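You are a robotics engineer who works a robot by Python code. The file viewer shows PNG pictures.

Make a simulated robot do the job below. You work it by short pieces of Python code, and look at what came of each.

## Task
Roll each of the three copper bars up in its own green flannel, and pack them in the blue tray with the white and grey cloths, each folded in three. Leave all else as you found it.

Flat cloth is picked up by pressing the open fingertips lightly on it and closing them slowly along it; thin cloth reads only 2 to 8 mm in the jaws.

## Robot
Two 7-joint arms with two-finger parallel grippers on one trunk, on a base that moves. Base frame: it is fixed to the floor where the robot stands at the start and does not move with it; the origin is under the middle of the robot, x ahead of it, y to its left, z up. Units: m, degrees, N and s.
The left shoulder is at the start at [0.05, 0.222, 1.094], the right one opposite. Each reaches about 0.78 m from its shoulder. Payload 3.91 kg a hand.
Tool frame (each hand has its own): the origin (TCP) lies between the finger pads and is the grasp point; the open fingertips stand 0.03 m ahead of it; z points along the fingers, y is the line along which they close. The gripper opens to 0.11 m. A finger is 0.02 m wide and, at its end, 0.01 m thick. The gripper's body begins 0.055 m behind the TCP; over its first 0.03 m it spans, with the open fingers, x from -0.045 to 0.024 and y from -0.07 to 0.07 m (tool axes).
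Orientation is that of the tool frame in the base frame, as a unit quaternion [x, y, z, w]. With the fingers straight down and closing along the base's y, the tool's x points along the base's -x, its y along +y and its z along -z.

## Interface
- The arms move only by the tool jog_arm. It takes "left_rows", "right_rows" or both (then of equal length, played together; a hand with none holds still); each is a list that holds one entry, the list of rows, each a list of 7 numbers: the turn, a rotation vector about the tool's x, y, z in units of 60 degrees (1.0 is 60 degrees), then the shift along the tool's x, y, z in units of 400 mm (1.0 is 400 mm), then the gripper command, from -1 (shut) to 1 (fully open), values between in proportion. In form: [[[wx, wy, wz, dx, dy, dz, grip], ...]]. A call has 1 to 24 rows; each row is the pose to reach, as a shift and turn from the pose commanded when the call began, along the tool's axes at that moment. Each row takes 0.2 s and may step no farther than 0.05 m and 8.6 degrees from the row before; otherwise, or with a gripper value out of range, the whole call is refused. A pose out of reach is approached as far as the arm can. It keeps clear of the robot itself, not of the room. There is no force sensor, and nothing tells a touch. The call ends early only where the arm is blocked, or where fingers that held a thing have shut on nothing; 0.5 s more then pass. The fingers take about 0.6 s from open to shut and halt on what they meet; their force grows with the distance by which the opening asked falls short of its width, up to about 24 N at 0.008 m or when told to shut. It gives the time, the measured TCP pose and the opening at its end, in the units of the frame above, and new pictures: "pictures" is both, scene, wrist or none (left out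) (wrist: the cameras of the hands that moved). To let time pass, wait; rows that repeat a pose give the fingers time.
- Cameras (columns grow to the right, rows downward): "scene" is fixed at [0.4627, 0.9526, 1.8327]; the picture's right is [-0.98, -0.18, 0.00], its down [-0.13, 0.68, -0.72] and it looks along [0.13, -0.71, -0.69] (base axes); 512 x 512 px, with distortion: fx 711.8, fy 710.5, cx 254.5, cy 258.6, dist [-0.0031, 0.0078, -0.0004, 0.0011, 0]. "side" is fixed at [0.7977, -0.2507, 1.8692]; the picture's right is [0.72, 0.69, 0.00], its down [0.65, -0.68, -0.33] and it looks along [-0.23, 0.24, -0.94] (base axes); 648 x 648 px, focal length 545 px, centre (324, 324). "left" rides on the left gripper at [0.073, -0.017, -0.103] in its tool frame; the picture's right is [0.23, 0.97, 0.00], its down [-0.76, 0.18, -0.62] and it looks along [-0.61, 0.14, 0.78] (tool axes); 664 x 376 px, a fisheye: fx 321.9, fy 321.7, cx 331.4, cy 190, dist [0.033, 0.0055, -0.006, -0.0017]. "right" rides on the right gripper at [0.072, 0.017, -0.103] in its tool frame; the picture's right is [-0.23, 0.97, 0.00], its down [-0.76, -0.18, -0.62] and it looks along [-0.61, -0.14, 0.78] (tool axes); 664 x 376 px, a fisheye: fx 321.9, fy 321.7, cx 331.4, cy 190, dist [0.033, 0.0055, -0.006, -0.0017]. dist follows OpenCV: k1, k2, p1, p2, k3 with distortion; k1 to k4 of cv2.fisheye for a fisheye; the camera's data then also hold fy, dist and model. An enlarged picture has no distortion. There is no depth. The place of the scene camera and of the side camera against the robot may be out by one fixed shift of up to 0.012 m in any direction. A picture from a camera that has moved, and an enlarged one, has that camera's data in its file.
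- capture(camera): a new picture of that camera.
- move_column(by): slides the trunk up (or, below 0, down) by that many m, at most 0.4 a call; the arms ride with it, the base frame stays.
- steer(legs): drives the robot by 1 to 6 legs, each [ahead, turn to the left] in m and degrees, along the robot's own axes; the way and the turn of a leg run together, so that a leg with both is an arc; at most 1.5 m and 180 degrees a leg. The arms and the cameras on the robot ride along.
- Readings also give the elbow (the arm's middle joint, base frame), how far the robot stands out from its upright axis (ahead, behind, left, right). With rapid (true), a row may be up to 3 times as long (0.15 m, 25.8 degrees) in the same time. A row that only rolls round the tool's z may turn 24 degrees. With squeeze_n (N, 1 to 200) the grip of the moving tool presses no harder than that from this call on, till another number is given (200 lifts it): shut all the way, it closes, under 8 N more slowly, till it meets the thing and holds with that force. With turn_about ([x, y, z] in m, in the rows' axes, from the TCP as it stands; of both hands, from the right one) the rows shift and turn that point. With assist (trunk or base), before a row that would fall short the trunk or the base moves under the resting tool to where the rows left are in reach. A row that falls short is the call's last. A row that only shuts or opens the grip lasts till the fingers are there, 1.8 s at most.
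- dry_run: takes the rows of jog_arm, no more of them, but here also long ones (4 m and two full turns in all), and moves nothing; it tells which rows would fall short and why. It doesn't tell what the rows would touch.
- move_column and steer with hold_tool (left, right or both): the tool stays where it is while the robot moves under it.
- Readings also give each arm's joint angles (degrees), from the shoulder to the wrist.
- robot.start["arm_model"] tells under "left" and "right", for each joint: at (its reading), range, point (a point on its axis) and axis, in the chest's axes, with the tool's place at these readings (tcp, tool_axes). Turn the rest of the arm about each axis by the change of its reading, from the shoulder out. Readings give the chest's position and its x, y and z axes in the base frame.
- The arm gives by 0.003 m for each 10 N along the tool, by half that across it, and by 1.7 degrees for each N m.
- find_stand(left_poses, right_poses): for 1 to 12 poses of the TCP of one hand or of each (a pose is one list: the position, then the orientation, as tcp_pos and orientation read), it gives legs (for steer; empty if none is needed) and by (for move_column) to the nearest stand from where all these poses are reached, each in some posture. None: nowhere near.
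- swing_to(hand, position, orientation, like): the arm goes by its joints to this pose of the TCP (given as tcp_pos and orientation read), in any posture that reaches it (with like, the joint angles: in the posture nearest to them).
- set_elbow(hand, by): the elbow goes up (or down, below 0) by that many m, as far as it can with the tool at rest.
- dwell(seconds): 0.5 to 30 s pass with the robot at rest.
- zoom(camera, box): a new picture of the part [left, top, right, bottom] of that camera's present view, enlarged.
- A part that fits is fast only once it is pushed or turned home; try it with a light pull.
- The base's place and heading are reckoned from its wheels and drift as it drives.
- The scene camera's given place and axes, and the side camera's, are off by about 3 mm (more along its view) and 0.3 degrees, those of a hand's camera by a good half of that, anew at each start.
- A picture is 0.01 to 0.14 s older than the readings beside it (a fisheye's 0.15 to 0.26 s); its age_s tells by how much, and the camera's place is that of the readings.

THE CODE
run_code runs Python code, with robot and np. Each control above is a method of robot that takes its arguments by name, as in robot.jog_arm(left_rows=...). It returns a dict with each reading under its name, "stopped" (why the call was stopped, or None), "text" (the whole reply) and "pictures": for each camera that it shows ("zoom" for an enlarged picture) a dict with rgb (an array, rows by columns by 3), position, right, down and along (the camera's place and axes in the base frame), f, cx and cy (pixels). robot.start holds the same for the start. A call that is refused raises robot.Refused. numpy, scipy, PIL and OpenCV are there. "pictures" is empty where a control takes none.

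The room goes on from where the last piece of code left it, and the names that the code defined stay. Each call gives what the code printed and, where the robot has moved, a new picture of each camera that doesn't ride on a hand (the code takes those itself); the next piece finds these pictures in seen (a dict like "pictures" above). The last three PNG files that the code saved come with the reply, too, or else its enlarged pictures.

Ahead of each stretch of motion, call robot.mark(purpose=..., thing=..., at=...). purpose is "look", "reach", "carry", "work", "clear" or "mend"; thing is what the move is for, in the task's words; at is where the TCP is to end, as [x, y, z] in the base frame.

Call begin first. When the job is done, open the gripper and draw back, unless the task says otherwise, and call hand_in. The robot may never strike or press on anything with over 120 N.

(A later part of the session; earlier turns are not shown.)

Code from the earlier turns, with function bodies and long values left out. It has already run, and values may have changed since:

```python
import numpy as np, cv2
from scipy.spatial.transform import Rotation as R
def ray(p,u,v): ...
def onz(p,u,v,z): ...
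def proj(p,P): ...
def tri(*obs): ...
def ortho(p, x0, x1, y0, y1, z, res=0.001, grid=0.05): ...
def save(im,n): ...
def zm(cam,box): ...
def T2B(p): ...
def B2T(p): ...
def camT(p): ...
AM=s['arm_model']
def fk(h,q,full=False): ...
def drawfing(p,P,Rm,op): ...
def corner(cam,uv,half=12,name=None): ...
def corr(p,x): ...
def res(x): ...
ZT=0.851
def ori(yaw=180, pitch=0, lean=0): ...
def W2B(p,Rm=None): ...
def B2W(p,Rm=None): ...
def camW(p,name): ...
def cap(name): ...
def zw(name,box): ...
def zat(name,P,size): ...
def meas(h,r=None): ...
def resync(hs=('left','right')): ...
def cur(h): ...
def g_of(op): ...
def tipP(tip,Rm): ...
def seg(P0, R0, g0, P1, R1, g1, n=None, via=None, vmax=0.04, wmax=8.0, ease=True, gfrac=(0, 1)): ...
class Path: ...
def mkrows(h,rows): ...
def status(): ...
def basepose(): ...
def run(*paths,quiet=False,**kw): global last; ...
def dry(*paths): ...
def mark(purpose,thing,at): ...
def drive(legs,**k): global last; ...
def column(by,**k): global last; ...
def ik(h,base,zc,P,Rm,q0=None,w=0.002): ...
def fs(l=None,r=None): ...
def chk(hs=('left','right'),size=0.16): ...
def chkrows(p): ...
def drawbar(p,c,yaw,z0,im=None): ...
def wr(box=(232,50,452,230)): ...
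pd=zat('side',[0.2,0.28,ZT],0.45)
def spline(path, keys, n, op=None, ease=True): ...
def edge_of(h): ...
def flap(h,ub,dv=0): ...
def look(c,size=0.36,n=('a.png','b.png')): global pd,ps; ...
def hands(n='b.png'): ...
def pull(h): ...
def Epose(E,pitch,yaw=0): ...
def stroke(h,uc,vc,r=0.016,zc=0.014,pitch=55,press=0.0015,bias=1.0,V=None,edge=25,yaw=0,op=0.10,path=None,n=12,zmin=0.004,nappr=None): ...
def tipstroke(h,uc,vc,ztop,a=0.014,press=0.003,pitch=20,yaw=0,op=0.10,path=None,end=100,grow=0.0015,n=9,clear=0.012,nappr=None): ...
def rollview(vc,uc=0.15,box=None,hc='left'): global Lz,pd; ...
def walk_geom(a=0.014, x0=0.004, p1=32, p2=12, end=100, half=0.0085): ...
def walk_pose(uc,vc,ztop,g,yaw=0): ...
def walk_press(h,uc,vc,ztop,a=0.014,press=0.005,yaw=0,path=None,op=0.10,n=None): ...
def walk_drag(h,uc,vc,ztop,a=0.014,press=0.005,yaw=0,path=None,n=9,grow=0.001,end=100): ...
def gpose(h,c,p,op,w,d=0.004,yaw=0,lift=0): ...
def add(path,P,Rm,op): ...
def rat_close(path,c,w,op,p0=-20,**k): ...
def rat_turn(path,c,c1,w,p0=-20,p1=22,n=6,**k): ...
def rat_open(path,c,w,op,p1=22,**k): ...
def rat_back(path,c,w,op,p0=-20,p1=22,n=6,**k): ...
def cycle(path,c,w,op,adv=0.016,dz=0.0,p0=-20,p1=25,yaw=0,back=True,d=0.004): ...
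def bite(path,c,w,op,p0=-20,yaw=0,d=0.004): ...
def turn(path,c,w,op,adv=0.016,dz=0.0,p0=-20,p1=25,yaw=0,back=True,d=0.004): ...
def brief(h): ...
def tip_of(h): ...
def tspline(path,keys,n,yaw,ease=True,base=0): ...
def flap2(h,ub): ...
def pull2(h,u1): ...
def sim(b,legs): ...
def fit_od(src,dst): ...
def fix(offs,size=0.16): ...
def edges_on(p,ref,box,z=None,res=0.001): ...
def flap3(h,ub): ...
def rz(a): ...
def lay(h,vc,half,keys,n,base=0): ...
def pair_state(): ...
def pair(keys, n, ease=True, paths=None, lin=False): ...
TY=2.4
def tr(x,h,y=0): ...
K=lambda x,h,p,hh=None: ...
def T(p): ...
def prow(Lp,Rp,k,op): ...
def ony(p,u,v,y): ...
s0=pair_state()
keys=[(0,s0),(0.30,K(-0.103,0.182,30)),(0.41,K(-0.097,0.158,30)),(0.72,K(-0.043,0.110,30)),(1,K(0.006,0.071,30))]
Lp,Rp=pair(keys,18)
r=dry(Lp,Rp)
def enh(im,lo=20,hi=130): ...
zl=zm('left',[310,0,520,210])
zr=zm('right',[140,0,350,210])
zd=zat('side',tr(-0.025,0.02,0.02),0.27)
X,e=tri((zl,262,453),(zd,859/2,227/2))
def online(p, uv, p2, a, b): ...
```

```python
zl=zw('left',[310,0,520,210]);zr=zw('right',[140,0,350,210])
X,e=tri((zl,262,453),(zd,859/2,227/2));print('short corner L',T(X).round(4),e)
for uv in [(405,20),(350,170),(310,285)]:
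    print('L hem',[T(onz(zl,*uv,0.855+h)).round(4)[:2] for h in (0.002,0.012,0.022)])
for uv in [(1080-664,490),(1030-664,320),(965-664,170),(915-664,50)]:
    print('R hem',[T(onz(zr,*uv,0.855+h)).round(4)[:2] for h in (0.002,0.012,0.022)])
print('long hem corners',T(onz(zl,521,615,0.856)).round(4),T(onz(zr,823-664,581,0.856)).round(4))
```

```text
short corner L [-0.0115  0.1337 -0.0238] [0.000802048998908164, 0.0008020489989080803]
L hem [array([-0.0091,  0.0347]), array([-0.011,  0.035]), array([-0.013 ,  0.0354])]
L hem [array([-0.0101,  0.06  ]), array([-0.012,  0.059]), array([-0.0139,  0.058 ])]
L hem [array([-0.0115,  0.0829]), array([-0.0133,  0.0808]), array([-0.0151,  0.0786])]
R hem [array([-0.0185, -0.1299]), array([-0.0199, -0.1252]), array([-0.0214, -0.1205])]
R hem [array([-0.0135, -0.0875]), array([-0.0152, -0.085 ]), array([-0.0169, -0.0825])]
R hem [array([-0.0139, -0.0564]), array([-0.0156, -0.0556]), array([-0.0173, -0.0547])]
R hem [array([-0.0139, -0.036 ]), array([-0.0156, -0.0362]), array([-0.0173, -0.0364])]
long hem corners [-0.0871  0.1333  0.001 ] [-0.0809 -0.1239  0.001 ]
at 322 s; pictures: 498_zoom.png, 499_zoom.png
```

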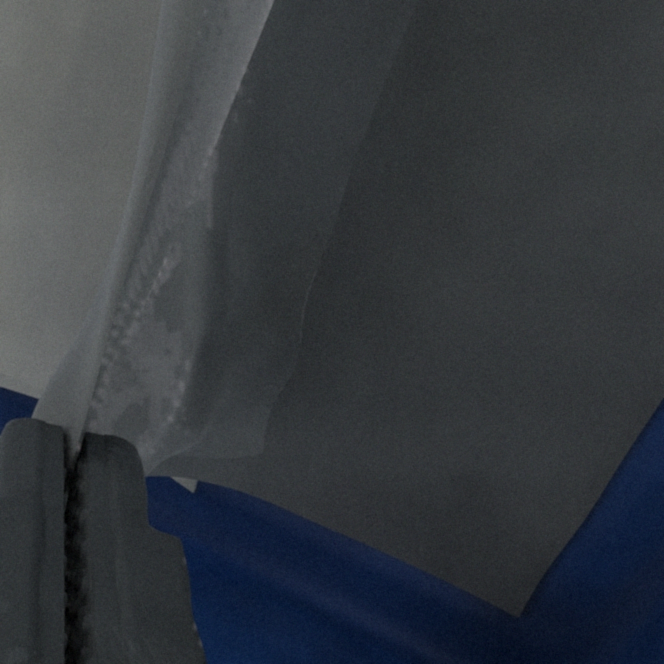

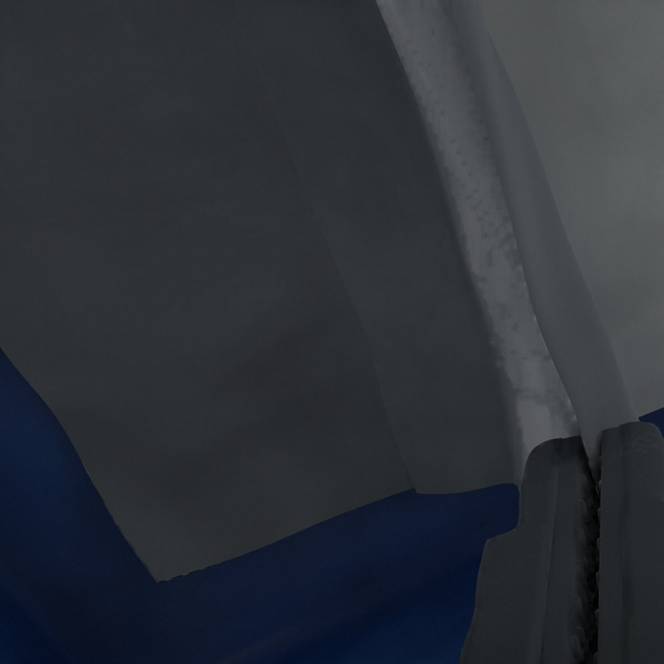

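```python
s0=pair_state()
keys=[(0,s0),(0.2,K(0.001,0.063,30)),(0.65,K(-0.024,0.058,24)),(1,K(-0.040,0.045,19))]
Lp,Rp=pair(keys,7)
r=dry(Lp,Rp)
if 'every row' in r['text']:
    mark('work','grey cloth',tr(-0.064,0.042))
    run(Lp,Rp);look(tr(-0.03,0.03),0.42)
    zl=zw('left',[290,0,520,230]);zr=zw('right',[140,0,370,230]);save(enh(np.hstack([zl['rgb'],zr['rgb']])),'b.png')
    z=zat('scene',tr(-0.03,0.03,0.12),0.2);z2=zat('scene',tr(-0.03,0.03,-0.12),0.2);save(enh(cv2.resize(np.hstack([z['rgb'],z2['rgb']]),(1400,700),interpolation=cv2.INTER_CUBIC)),'c.png')
```

```text
dry 7 rows: every row is in reach
left tcp [0.3881 0.4619 0.9279] err mm [ 0.1  0.1 -0.5] deg 0.0 open 0.0025 q [ 103    4 -106   77  -93   73  -14]
right tcp [0.3982 0.2351 0.929 ] err mm [0.6 0.1 0.6] deg 0.3 open 0.0025 q [ 110   51 -115   98  -93   65  -44]
t 324.1 base [-0.1357  0.4869  1.1297] chest z 1.0984
at 324 s; pictures: scene, side, a.png, b.png, c.png
```

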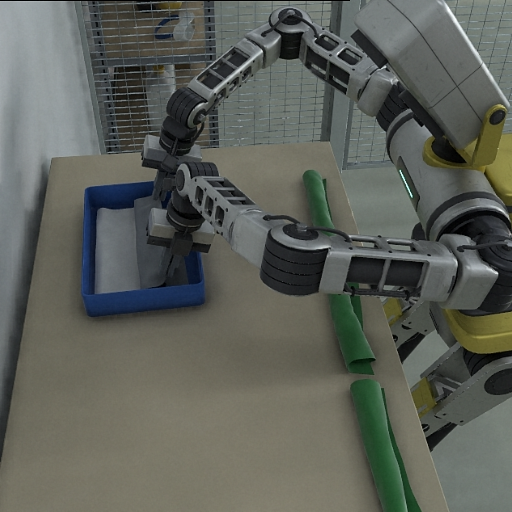

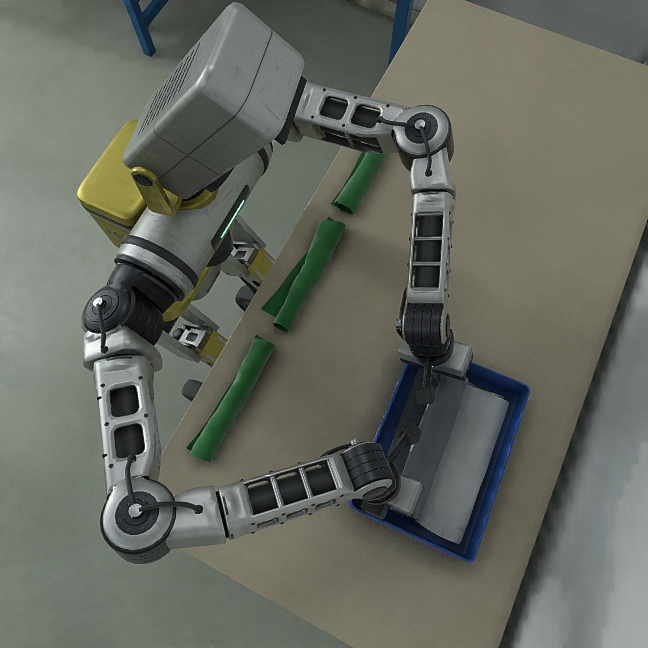

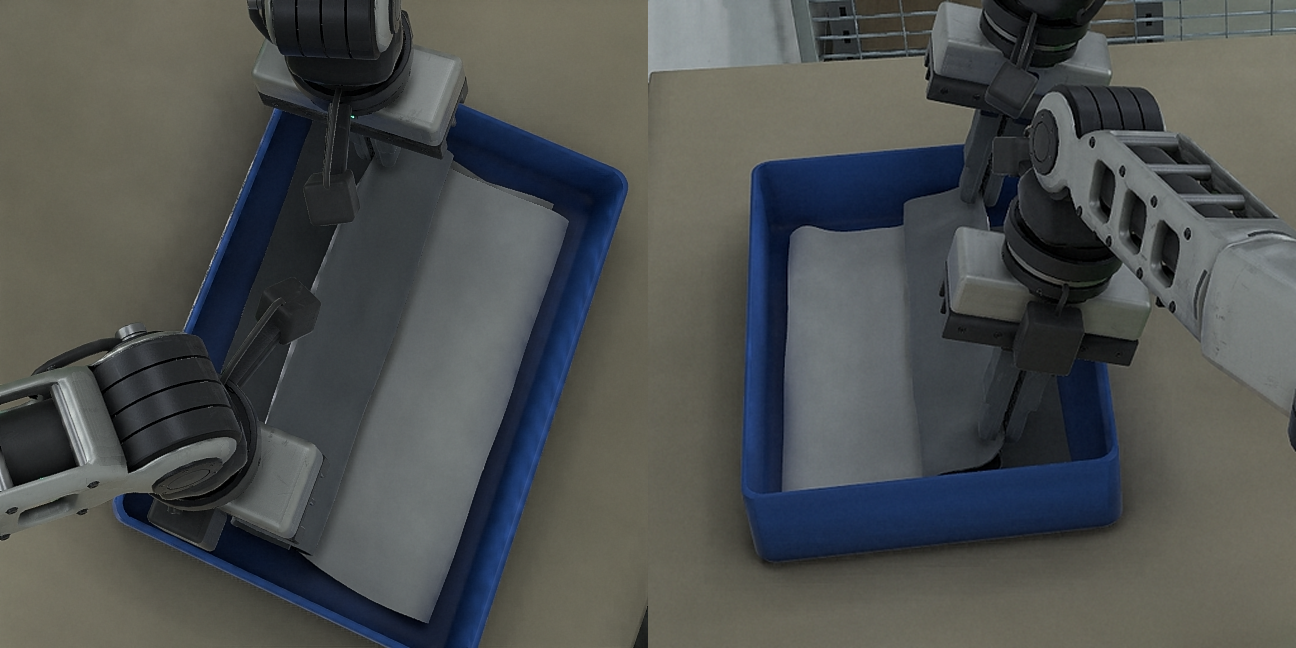

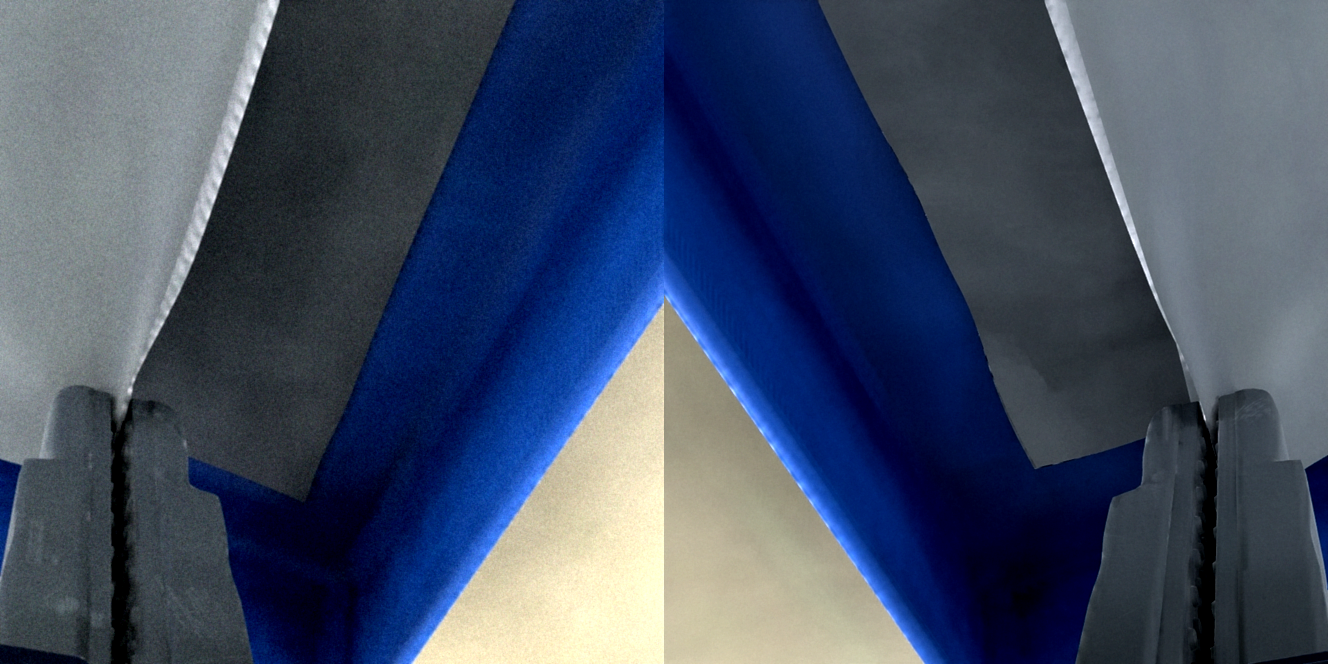

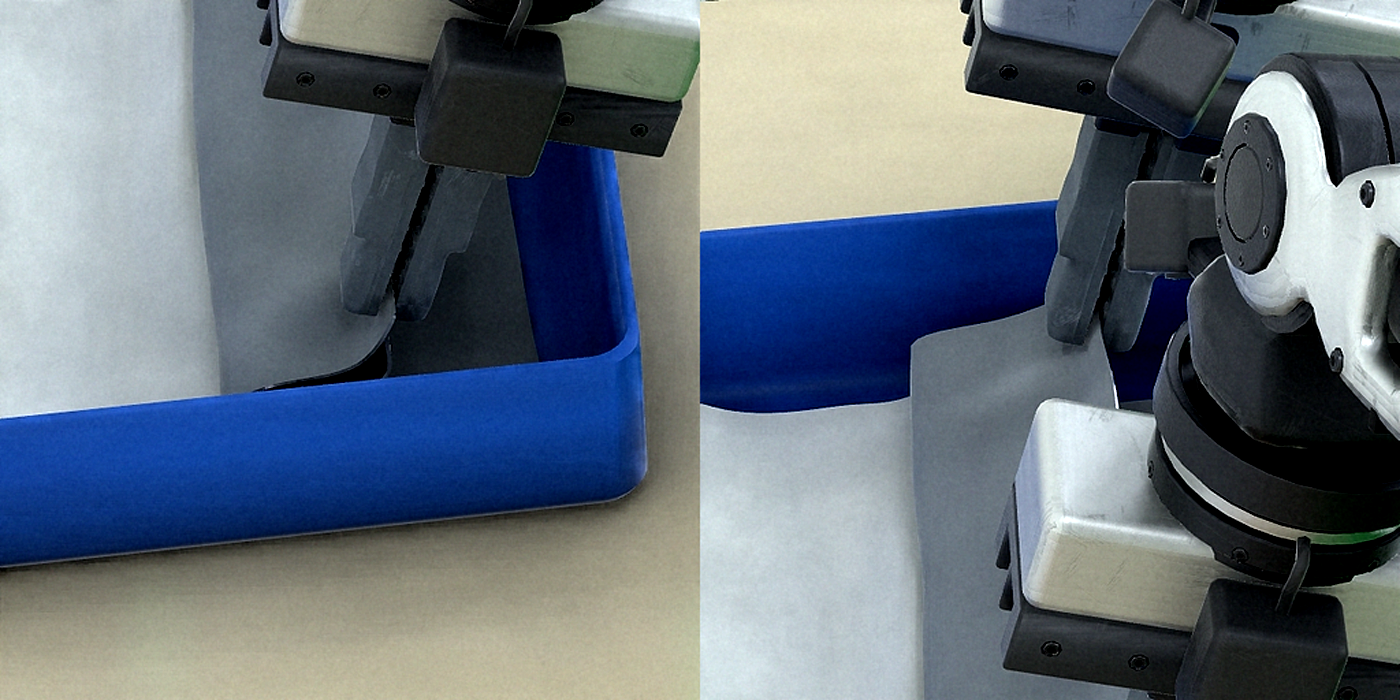

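```python
s0=pair_state()
keys=[(0,s0),(0.5,K(-0.053,0.030,14)),(1,K(-0.061,0.012,10))]
Lp,Rp=pair(keys,5)
r=dry(Lp,Rp)
if 'every row' in r['text']:
    run(Lp,Rp);look(tr(-0.03,0.01),0.42)
    zl=zw('left',[200,0,480,280]);zr=zw('right',[180,0,460,280]);save(enh(np.hstack([zl['rgb'],zr['rgb']]),10,170),'b.png')
    z=zat('scene',tr(-0.03,0.01,-0.12),0.16);save(enh(cv2.resize(z['rgb'],(700,700),interpolation=cv2.INTER_CUBIC),10,170),'c.png')
```

```text
dry 5 rows: every row is in reach
left tcp [0.3717 0.4614 0.8964] err mm [ 0.1  0.3 -0.1] deg 0.2 open 0.0025 q [  98    3 -105   73  -87   76  -19]
right tcp [0.3813 0.2346 0.8974] err mm [0.2 0.3 0.9] deg 0.2 open 0.0025 q [ 106   49 -116   94  -87   69  -48]
t 326.4 base [-0.1357  0.4868  1.1297] chest z 1.0984
at 326 s; pictures: scene, side, a.png, b.png, c.png
```

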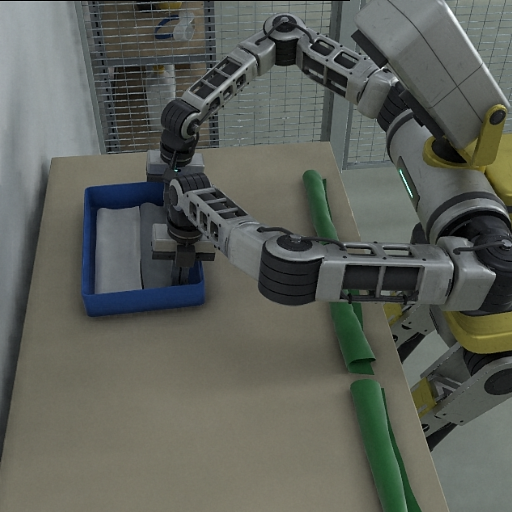

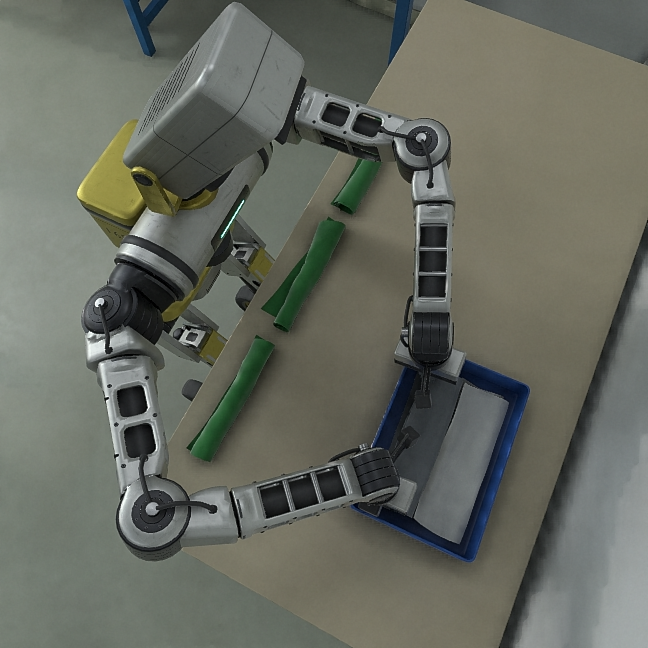

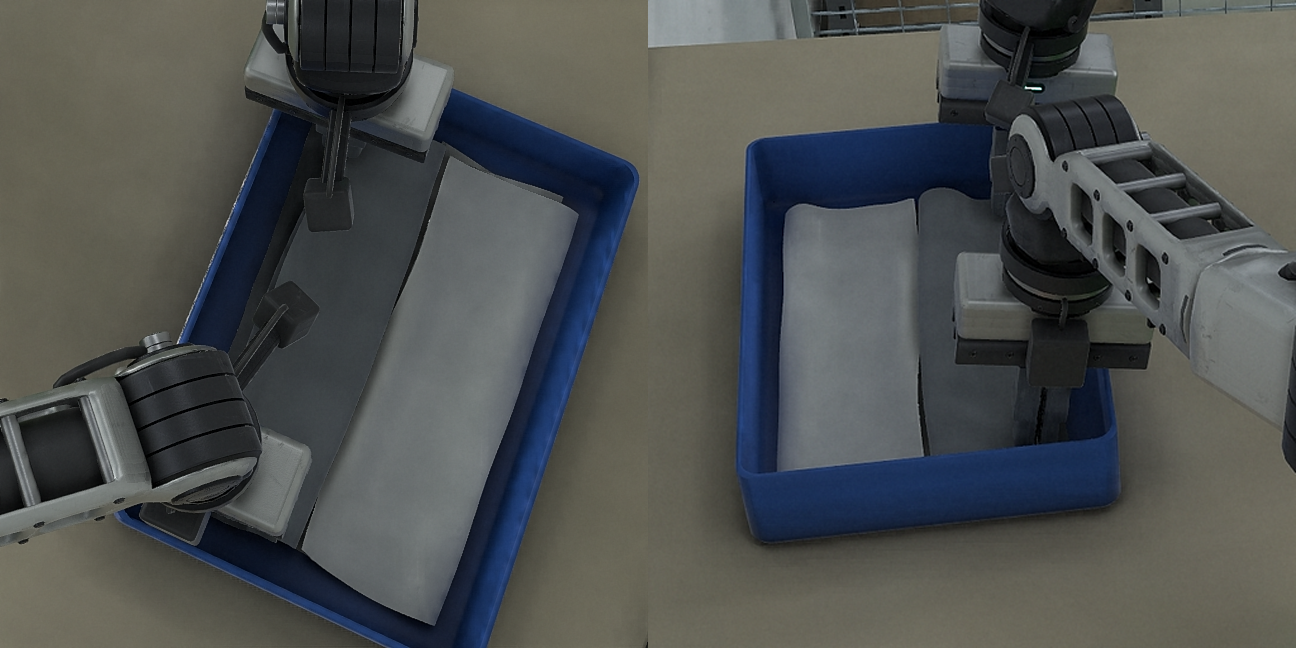

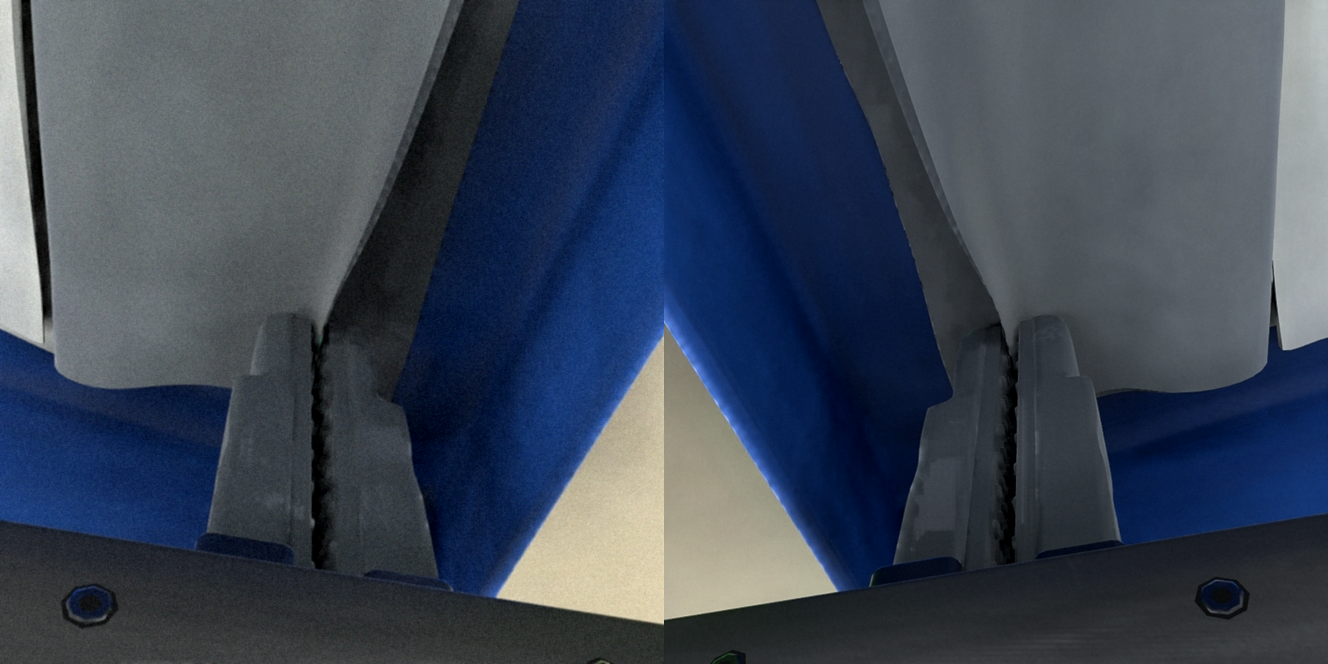

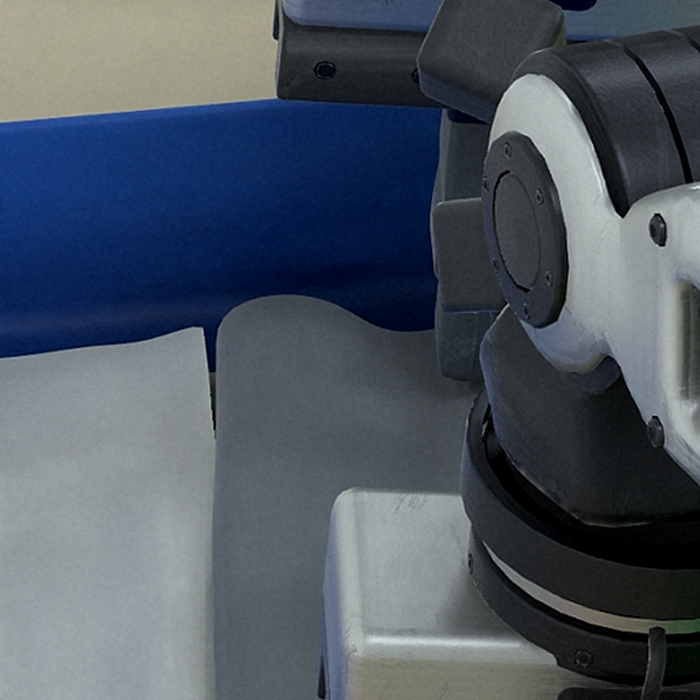

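```python
Lp,Rp=Path('left'),Path('right')
for x,h,p,op in [(-0.062,0.0125,9,0.012),(-0.064,0.013,7,0.018),(-0.070,0.014,4,0.018),(-0.076,0.018,2,0.018),(-0.078,0.032,2,0.018),(-0.078,0.060,6,0.018),(-0.082,0.085,11,0.022)]:
    prow(Lp,Rp,K(x,h,p),op)
r=dry(Lp,Rp)
if 'every row' in r['text']:
    mark('clear','grey cloth',tr(-0.088,0.114))
    run(Lp,Rp);look(tr(-0.01,0.01),0.42);hands()
```

```text
dry 7 rows: every row is in reach
left tcp [0.3501 0.46   0.9694] err mm [-0.  -0.2 -0. ] deg 0.1 open 0.0223 q [ 106    5 -100   79  -83   82  -16]
right tcp [0.3598 0.2333 0.9698] err mm [ 0.1 -0.1  0.4] deg 0.2 open 0.0223 q [ 116   52 -114  100  -82   77  -47]
t 328.5 base [-0.1357  0.4868  1.1297] chest z 1.097
at 328 s; pictures: scene, side, a.png, b.png
```

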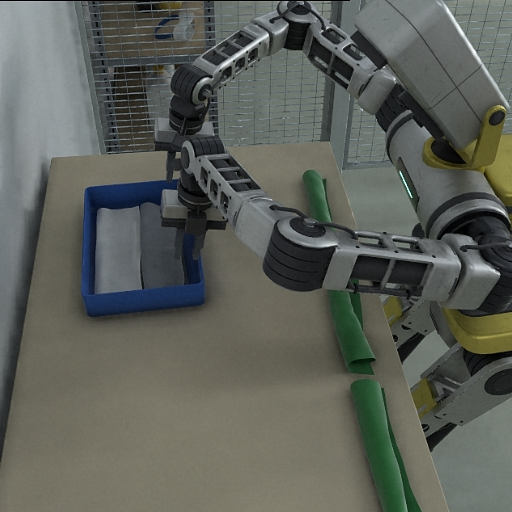

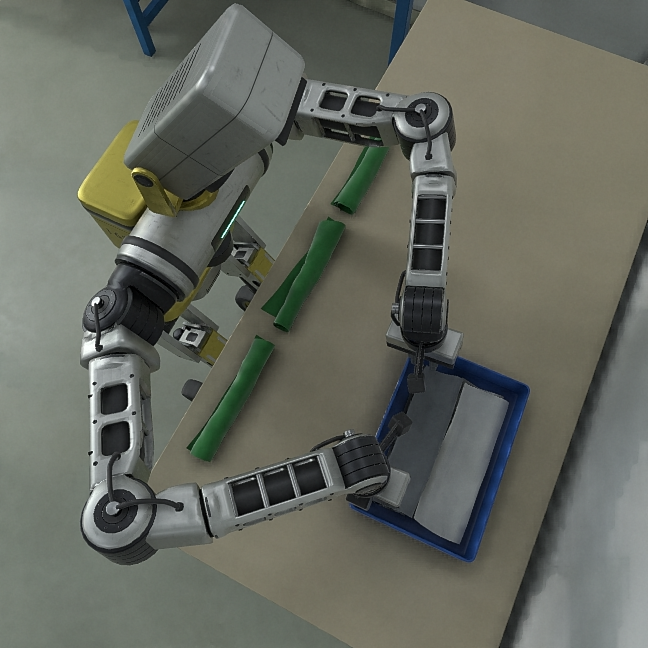

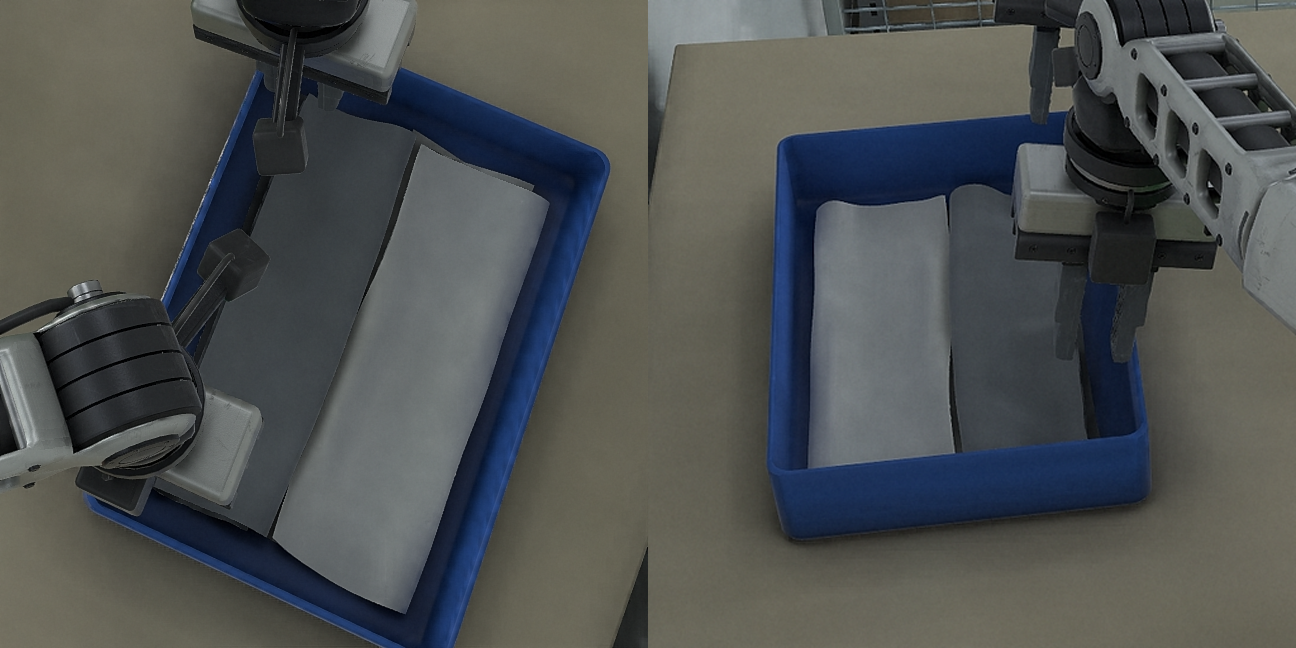

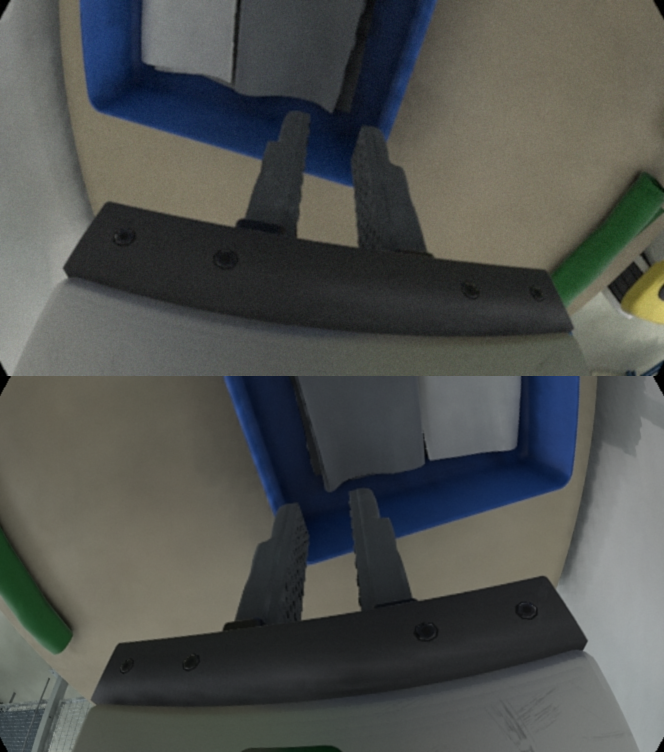

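```python
ims=[]
for vc in (0.844,0.552,0.264):
    p=zat('side',[0.07,vc,ZT+0.02],0.36)
    ims.append(cv2.convertScaleAbs(ortho(p,-0.01,0.15,vc-0.16,vc+0.16,ZT+0.017,res=0.0004,grid=0.02),alpha=1.5))
save(np.vstack(ims),'a.png')
zs=[zat('scene',[0.075,0.68,ZT+0.02],0.16),zat('scene',[0.075,0.39,ZT+0.02],0.2),zat('scene',[0.075,0.86,ZT+0.02],0.3)]
zd=[zat('side',[0.075,v,ZT+0.02],0.18) for v in (0.70,0.41,0.14)]
save(np.vstack([np.hstack([cv2.convertScaleAbs(cv2.resize(z['rgb'],(512,512)),alpha=1.6) for z in zz]) for zz in (zs,zd)]),'b.png')
```

```text
at 328 s; pictures: a.png, b.png
```

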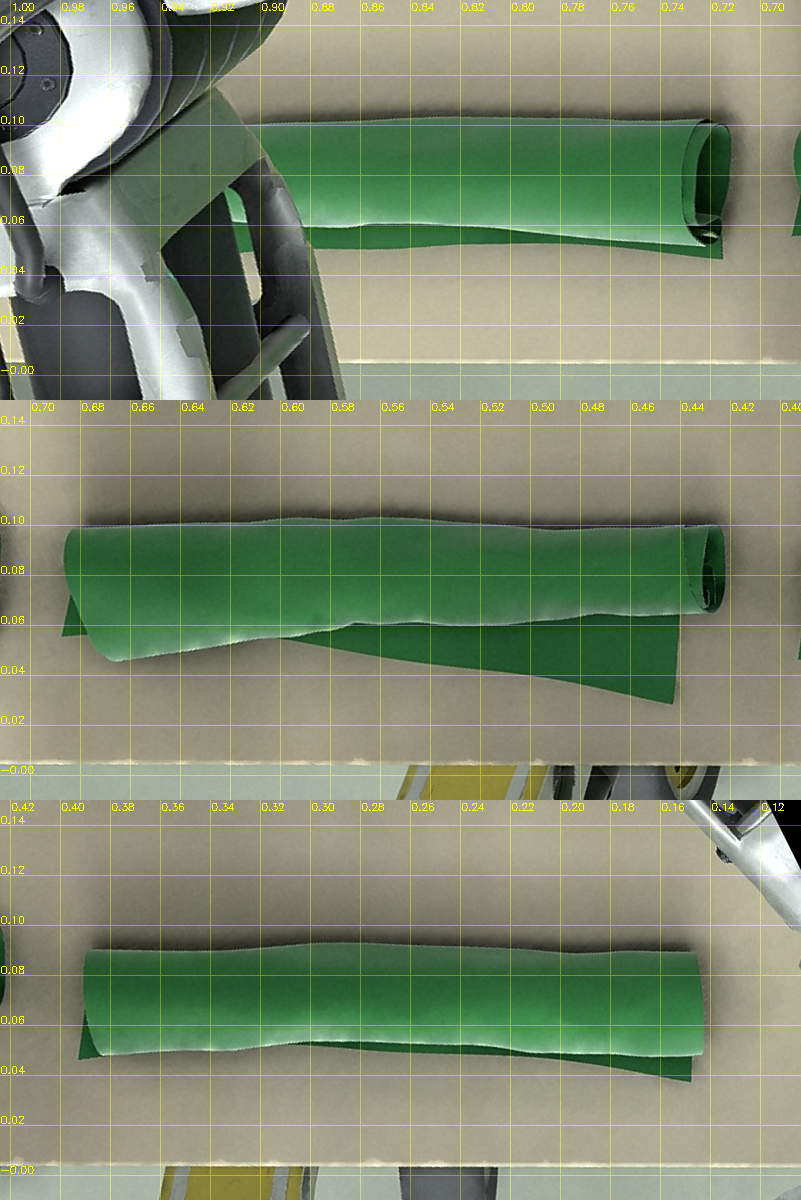

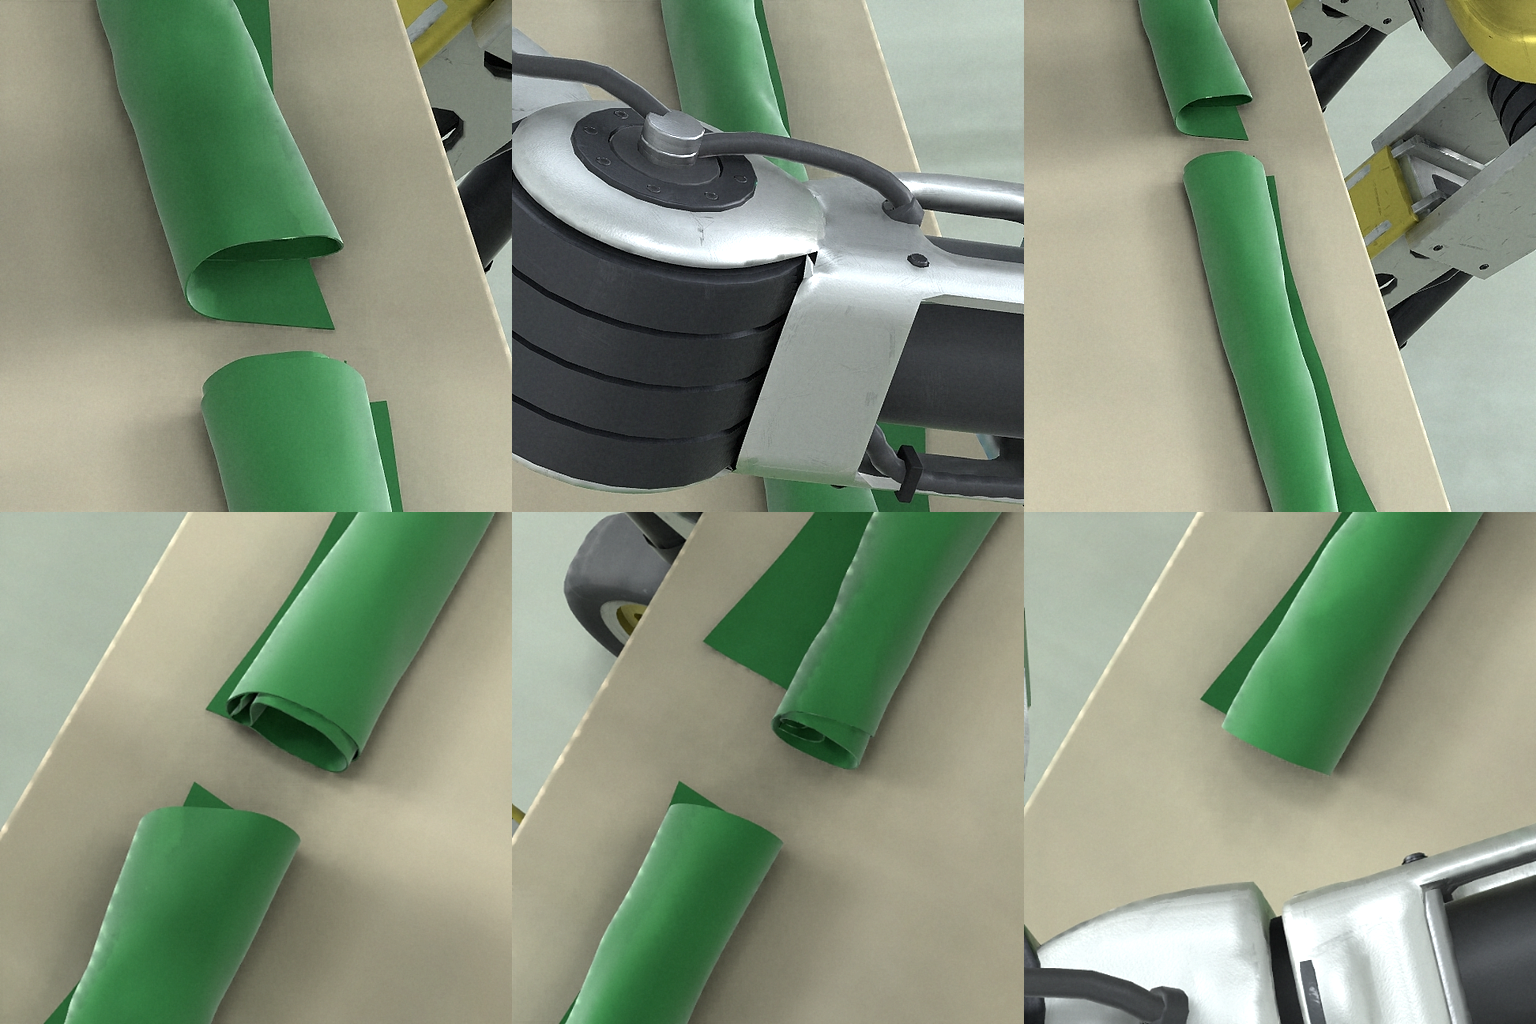

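```python
print(AM['left']['range'])
b=basepose();zc=1.097
for h in('left','right'):
    for x in (-0.055,0,0.055):
        for p,hh in ((5,0.024),(25,0.024),(15,0.11)):
            P,Rm=gpose(h,tr(x,hh),p,0.029,0.029,yaw=TY);print(h,x,p,hh,ik(h,b,zc,P,Rm,q0=[100,10,-105,70,-90,70,-10])[:4])
for h,c in(('right',[0.073,0.268,0.867]),('right',[0.081,0.553,0.867]),('left',[0.081,0.553,0.867]),('left',[0.082,0.844,0.867])):
    for p in(-20,25):
        P,Rm=gpose(h,c,p,0.029,0.029);print(h,c,p,ik(h,b,zc,P,Rm,q0=[100,40,-105,100,-90,70,-10])[:4])
```

```text
[[-66.0, 170.0], [-23.0, 147.0], [-147.0, 147.0], [2.0, 144.0], [-164.0, 164.0], [-115.0, 115.0], [-172.0, 172.0]]
left -0.055 5 0.024 (array([ 90, -21, -90,  37, -95,  86, -31]), np.float64(12.1), np.float64(1.5), array([ 0.32,  0.1 , -0.  ]))
left -0.055 25 0.024 (array([  99,  -18, -108,   58,  -96,   71,  -10]), np.float64(0.0), np.float64(0.0), array([0.32, 0.11, 0.04]))
left -0.055 15 0.11 (array([101, -21, -91,  42, -93,  88, -26]), np.float64(0.6), np.float64(0.1), array([0.32, 0.1 , 0.05]))
left 0 5 0.024 (array([ 90, -21, -90,  29, -95,  82, -39]), np.float64(36.9), np.float64(4.4), array([ 0.32,  0.1 , -0.  ]))
left 0 25 0.024 (array([  87,  -21,  -90,   39, -115,   76,  -25]), np.float64(5.5), np.float64(0.6), array([ 0.32,  0.1 , -0.01]))
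left 0 15 0.11 (array([ 99, -21, -90,  33, -95,  84, -34]), np.float64(22.5), np.float64(2.7), array([0.32, 0.1 , 0.04]))
left 0.055 5 0.024 (array([ 89, -21, -90,  23, -95,  78, -45]), np.float64(65.5), np.float64(7.7), array([ 0.32,  0.1 , -0.  ]))
left 0.055 25 0.024 (array([  87,  -21,  -90,   31, -113,   70,  -33]), np.float64(29.7), np.float64(3.4), array([ 0.32,  0.1 , -0.01]))
left 0.055 15 0.11 (array([ 98, -21, -90,  26, -96,  80, -41]), np.float64(48.8), np.float64(5.8), array([0.32, 0.1 , 0.04]))
right -0.055 5 0.024 (array([ 101,   31, -107,   85,  -83,   76,  -39]), np.float64(0.0), np.float64(0.0), array([ 0.31, -0.36,  0.05]))
right -0.055 25 0.024 (array([ 104,   38, -112,  105, -107,   65,  -19]), np.float64(0.0), np.float64(0.0), array([ 0.29, -0.39,  0.05]))
right -0.055 15 0.11 (array([ 111,   35, -104,   94,  -86,   79,  -33]), np.float64(0.0), np.float64(0.0), array([ 0.29, -0.38,  0.09]))
right 0 5 0.024 (array([  98,   23, -105,   66,  -82,   78,  -49]), np.float64(0.0), np.float64(0.0), array([ 0.33, -0.32,  0.03]))
right 0 25 0.024 (array([ 102,   33, -111,   90, -103,   62,  -28]), np.float64(0.0), np.float64(0.0), array([ 0.31, -0.37,  0.05]))
right 0 15 0.11 (array([ 108,   28, -104,   78,  -85,   78,  -43]), np.float64(0.0), np.float64(0.0), array([ 0.31, -0.35,  0.08]))
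right 0.055 5 0.024 (array([  94,   11, -102,   38,  -81,   81,  -64]), np.float64(0.0), np.float64(0.0), array([ 0.35, -0.26,  0.01]))
right 0.055 25 0.024 (array([  98,   26, -109,   73,  -98,   61,  -40]), np.float64(0.0), np.float64(0.0), array([ 0.32, -0.33,  0.03]))
right 0.055 15 0.11 (array([ 104,   19, -102,   56,  -83,   79,  -55]), np.float64(0.0), np.float64(0.0), array([ 0.33, -0.3 ,  0.07]))
right [0.073, 0.268, 0.867] -20 (array([ 102,   68, -111,  142,  -75,   86,  -18]), np.float64(0.0), np.float64(0.0), array([ 0.18, -0.49,  0.02]))
right [0.073, 0.268, 0.867] 25 (array([  82,   67,  -93,  142, -112,   84,  -12]), np.float64(121.0), np.float64(13.5), array([ 0.18, -0.49, -0.02]))
right [0.081, 0.553, 0.867] -20 (array([ 93,   3, -97, 109, -70,  77,  13]), np.float64(0.0), np.float64(0.0), array([ 0.35, -0.22,  0.01]))
right [0.081, 0.553, 0.867] 25 (array([ 109,  -17, -103,  127, -101,   85,   56]), np.float64(0.0), np.float64(0.0), array([ 0.32, -0.12,  0.09]))
left [0.081, 0.553, 0.867] -20 (array([  97,   28, -102,  128,  -71,   77,    5]), np.float64(0.0), np.float64(0.0), array([0.32, 0.34, 0.03]))
left [0.081, 0.553, 0.867] 25 (array([ 107,   -1, -108,  142, -105,   86,   53]), np.float64(36.0), np.float64(4.2), array([0.34, 0.2 , 0.08]))
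left [0.082, 0.844, 0.867] -20 (array([  99,   91, -105,  131,  -81,  101,  -51]), np.float64(0.0), np.float64(0.0), array([ 0.07,  0.52, -0.  ]))
left [0.082, 0.844, 0.867] 25 (array([ 68, 126, -88, 142, -96,  47, -74]), np.float64(50.2), np.float64(5.8), array([-0.1 ,  0.47,  0.06]))
at 328 s; pictures: none, as the robot has not moved
```

```python
def rpose(h,c,p,op=0.029,w=0.029,d=0.004,yaw=0,lean=0,lift=0):
    Rm=rz(yaw)@R.from_rotvec([0,-np.radians(p),0]).as_matrix()@ori(90 if h=='left' else -90,0,lean)
    return np.array(c,float)+(d-0.03)*Rm[:,2]+[0,0,lift+max(0,op-w)/2*abs(np.sin(np.radians(p)))],Rm
for lean in(-12,-20):
    for x in (-0.044,0.008):
        for p,hh in ((5,0.05),(15,0.024),(25,0.024),(15,0.125)):
            P,Rm=rpose('left',tr(x,hh),p,yaw=TY,lean=lean);print(lean,x,p,hh,ik('left',b,zc,P,Rm,q0=[100,10,-105,70,-90,70,-10])[:3])
    for p,z in((-20,0.867),(-15,0.93),(-10,0.99)):
        P,Rm=rpose('left',[0.082,0.844,z],p,lean=lean);print(lean,'C',p,ik('left',b,zc,P,Rm,q0=[100,40,-105,100,-90,70,-10])[:4])
for p,c in((-20,[0.073,0.268,0.867]),(-20,[0.078,0.268,0.92]),(-12,[0.12,0.28,0.97]),(0,[0.2,0.3,0.99])):
    P,Rm=rpose('right',c,p);print('A',p,c,ik('right',b,zc,P,Rm,q0=[100,40,-105,100,-90,70,-10])[:4])
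```

```text
-12 -0.044 5 0.05 (array([ 95, -16, -96,  39, -79,  76, -35]), np.float64(0.0), np.float64(0.0))
-12 -0.044 15 0.024 (array([  95,  -11, -101,   55,  -89,   66,  -23]), np.float64(0.0), np.float64(0.0))
-12 -0.044 25 0.024 (array([  97,   -9, -106,   67, -100,   60,  -10]), np.float64(0.0), np.float64(0.0))
-12 -0.044 15 0.125 (array([104, -12, -95,  52, -82,  75, -26]), np.float64(0.0), np.float64(0.0))
-12 0.008 5 0.05 (array([ 92, -21, -90,  22, -84,  77, -46]), np.float64(19.2), np.float64(2.3))
-12 0.008 15 0.024 (array([ 90, -21, -97,  27, -87,  68, -41]), np.float64(0.1), np.float64(0.0))
-12 0.008 25 0.024 (array([  94,  -14, -105,   48,  -95,   59,  -25]), np.float64(0.0), np.float64(0.0))
-12 0.008 15 0.125 (array([100, -21, -90,  26, -85,  78, -43]), np.float64(3.9), np.float64(0.5))
-12 C -20 (array([  98,   96, -104,  125,  -74,   97,  -59]), np.float64(0.0), np.float64(0.0), array([ 0.04,  0.52, -0.01]))
-12 C -15 (array([104,  99, -95, 128, -68, 106, -56]), np.float64(0.0), np.float64(0.0), array([ 0.02,  0.52, -0.01]))
-12 C -10 (array([111,  99, -86, 128, -60, 113, -52]), np.float64(0.0), np.float64(0.0), array([ 0.02,  0.52, -0.01]))
-20 -0.044 5 0.05 (array([ 93,  -9, -94,  49, -78,  69, -33]), np.float64(0.0), np.float64(0.0))
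-20 -0.044 15 0.024 (array([  93,   -5, -100,   62,  -89,   59,  -23]), np.float64(0.0), np.float64(0.0))
-20 -0.044 25 0.024 (array([  95,   -3, -104,   73, -102,   53,  -10]), np.float64(0.0), np.float64(0.0))
-20 -0.044 15 0.125 (array([103,  -5, -93,  60, -82,  68, -26]), np.float64(0.0), np.float64(0.0))
-20 0.008 5 0.05 (array([ 91, -21, -90,  18, -77,  74, -52]), np.float64(6.5), np.float64(0.8))
-20 0.008 15 0.024 (array([ 90, -12, -97,  40, -84,  61, -40]), np.float64(0.0), np.float64(0.0))
-20 0.008 25 0.024 (array([  92,   -7, -102,   55,  -95,   52,  -26]), np.float64(0.0), np.float64(0.0))
-20 0.008 15 0.125 (array([100, -14, -92,  36, -79,  70, -42]), np.float64(0.0), np.float64(0.0))
-20 C -20 (array([  97,   99, -104,  121,  -69,   94,  -65]), np.float64(0.0), np.float64(0.0), array([ 0.02,  0.52, -0.01]))
-20 C -15 (array([103, 102, -95, 125, -63, 103, -61]), np.float64(0.0), np.float64(0.0), array([ 0.01,  0.52, -0.01]))
-20 C -10 (array([111, 102, -87, 125, -56, 110, -57]), np.float64(0.0), np.float64(0.0), array([ 0.01,  0.52, -0.01]))
A -20 [0.073, 0.268, 0.867] (array([ 102,   68, -111,  142,  -75,   86,  -18]), np.float64(0.0), np.float64(0.0), array([ 0.18, -0.49,  0.02]))
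A -20 [0.078, 0.268, 0.92] (array([ 109,   68, -104,  141,  -63,   93,  -17]), np.float64(0.0), np.float64(0.0), array([ 0.17, -0.49,  0.04]))
A -12 [0.12, 0.28, 0.97] (array([116,  63, -97, 135, -59,  96, -16]), np.float64(0.0), np.float64(0.0), array([ 0.19, -0.48,  0.06]))
A 0 [0.2, 0.3, 0.99] (array([117,  55, -97, 126, -68,  94, -19]), np.float64(0.0), np.float64(0.0), array([ 0.22, -0.46,  0.08]))
at 328 s; pictures: none, as the robot has not moved
```

```python
cB=np.array([0.081,0.553,0.867]);cC=np.array([0.082,0.844,0.867]);cA=np.array([0.073,0.268,0.867])
Rp,Lp=Path('right'),Path('left')
P,Rm=gpose('right',cB,-20,0.06,0.029)
Rp.to(P,Rm,0.06,via=[[0.22,0.36,1.0],P-0.10*Rm[:,2]+[0,0,0.01],P-0.075*Rm[:,2]],n=17,gfrac=(0.1,0.6))
PL,RL=rpose('left',cC,-20,op=0.06,lean=-15)
Lp.to(PL-0.06*RL[:,2],RL,0.06,via=[[0.26,0.66,1.0],PL-0.11*RL[:,2]],n=17,gfrac=(0.1,0.6))
print(chkrows(Lp),chkrows(Rp))
for (a,Ra,_),(c,Rc,_) in zip(Lp.rows,Rp.rows): print((c+0.03*Rc[:,2]).round(3),round(np.linalg.norm(a-c),3))
r=dry(Lp,Rp)
```

```text
(np.float64(0.036), np.float64(2.5)) (np.float64(0.034), np.float64(2.3))
[0.361 0.237 0.941] 0.228
[0.35  0.247 0.943] 0.232
[0.331 0.265 0.946] 0.238
[0.308 0.289 0.95 ] 0.245
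[0.284 0.315 0.954] 0.252
[0.261 0.342 0.956] 0.257
[0.239 0.369 0.958] 0.262
[0.218 0.397 0.96 ] 0.266
[0.197 0.425 0.96 ] 0.269
[0.176 0.453 0.958] 0.272
[0.156 0.481 0.955] 0.275
[0.135 0.509 0.948] 0.278
[0.115 0.534 0.934] 0.283
[0.098 0.549 0.91 ] 0.296
[0.087 0.553 0.887] 0.313
[0.082 0.553 0.873] 0.319
[0.08  0.553 0.869] 0.318
dry 17 rows: every row is in reach
at 328 s; pictures: scene, side
```

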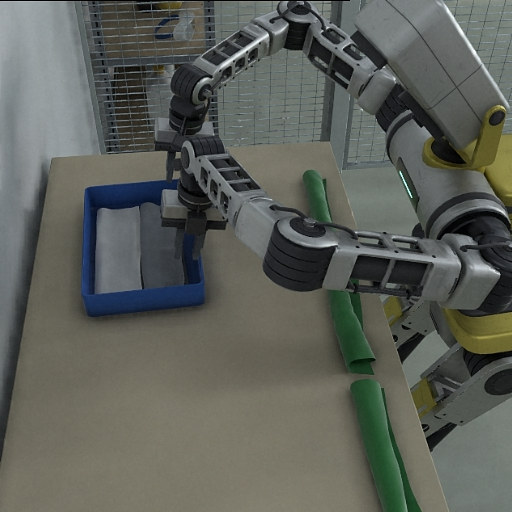

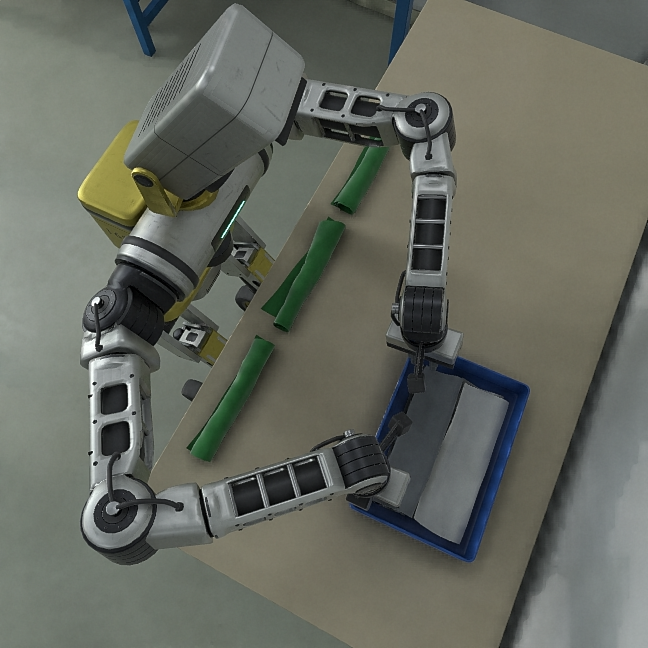

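```python
mark('reach','roll B: copper bar in its green flannel',P)
run(Lp,Rp);look(cB,0.36);hands()
```

```text
left tcp [0.1097 0.8663 0.9504] err mm [-0.7  0.1  0. ] deg 0.4 open 0.0595 q [105  96 -99 119 -66 107 -60]
right tcp [0.0897 0.5532 0.8967] err mm [-0.2  0.2 -0. ] deg 0.3 open 0.0595 q [ 106    1 -107  110  -59   65    7]
t 332.2 base [-0.1357  0.4868  1.1297] chest z 1.0973
at 332 s; pictures: scene, side, a.png, b.png
```

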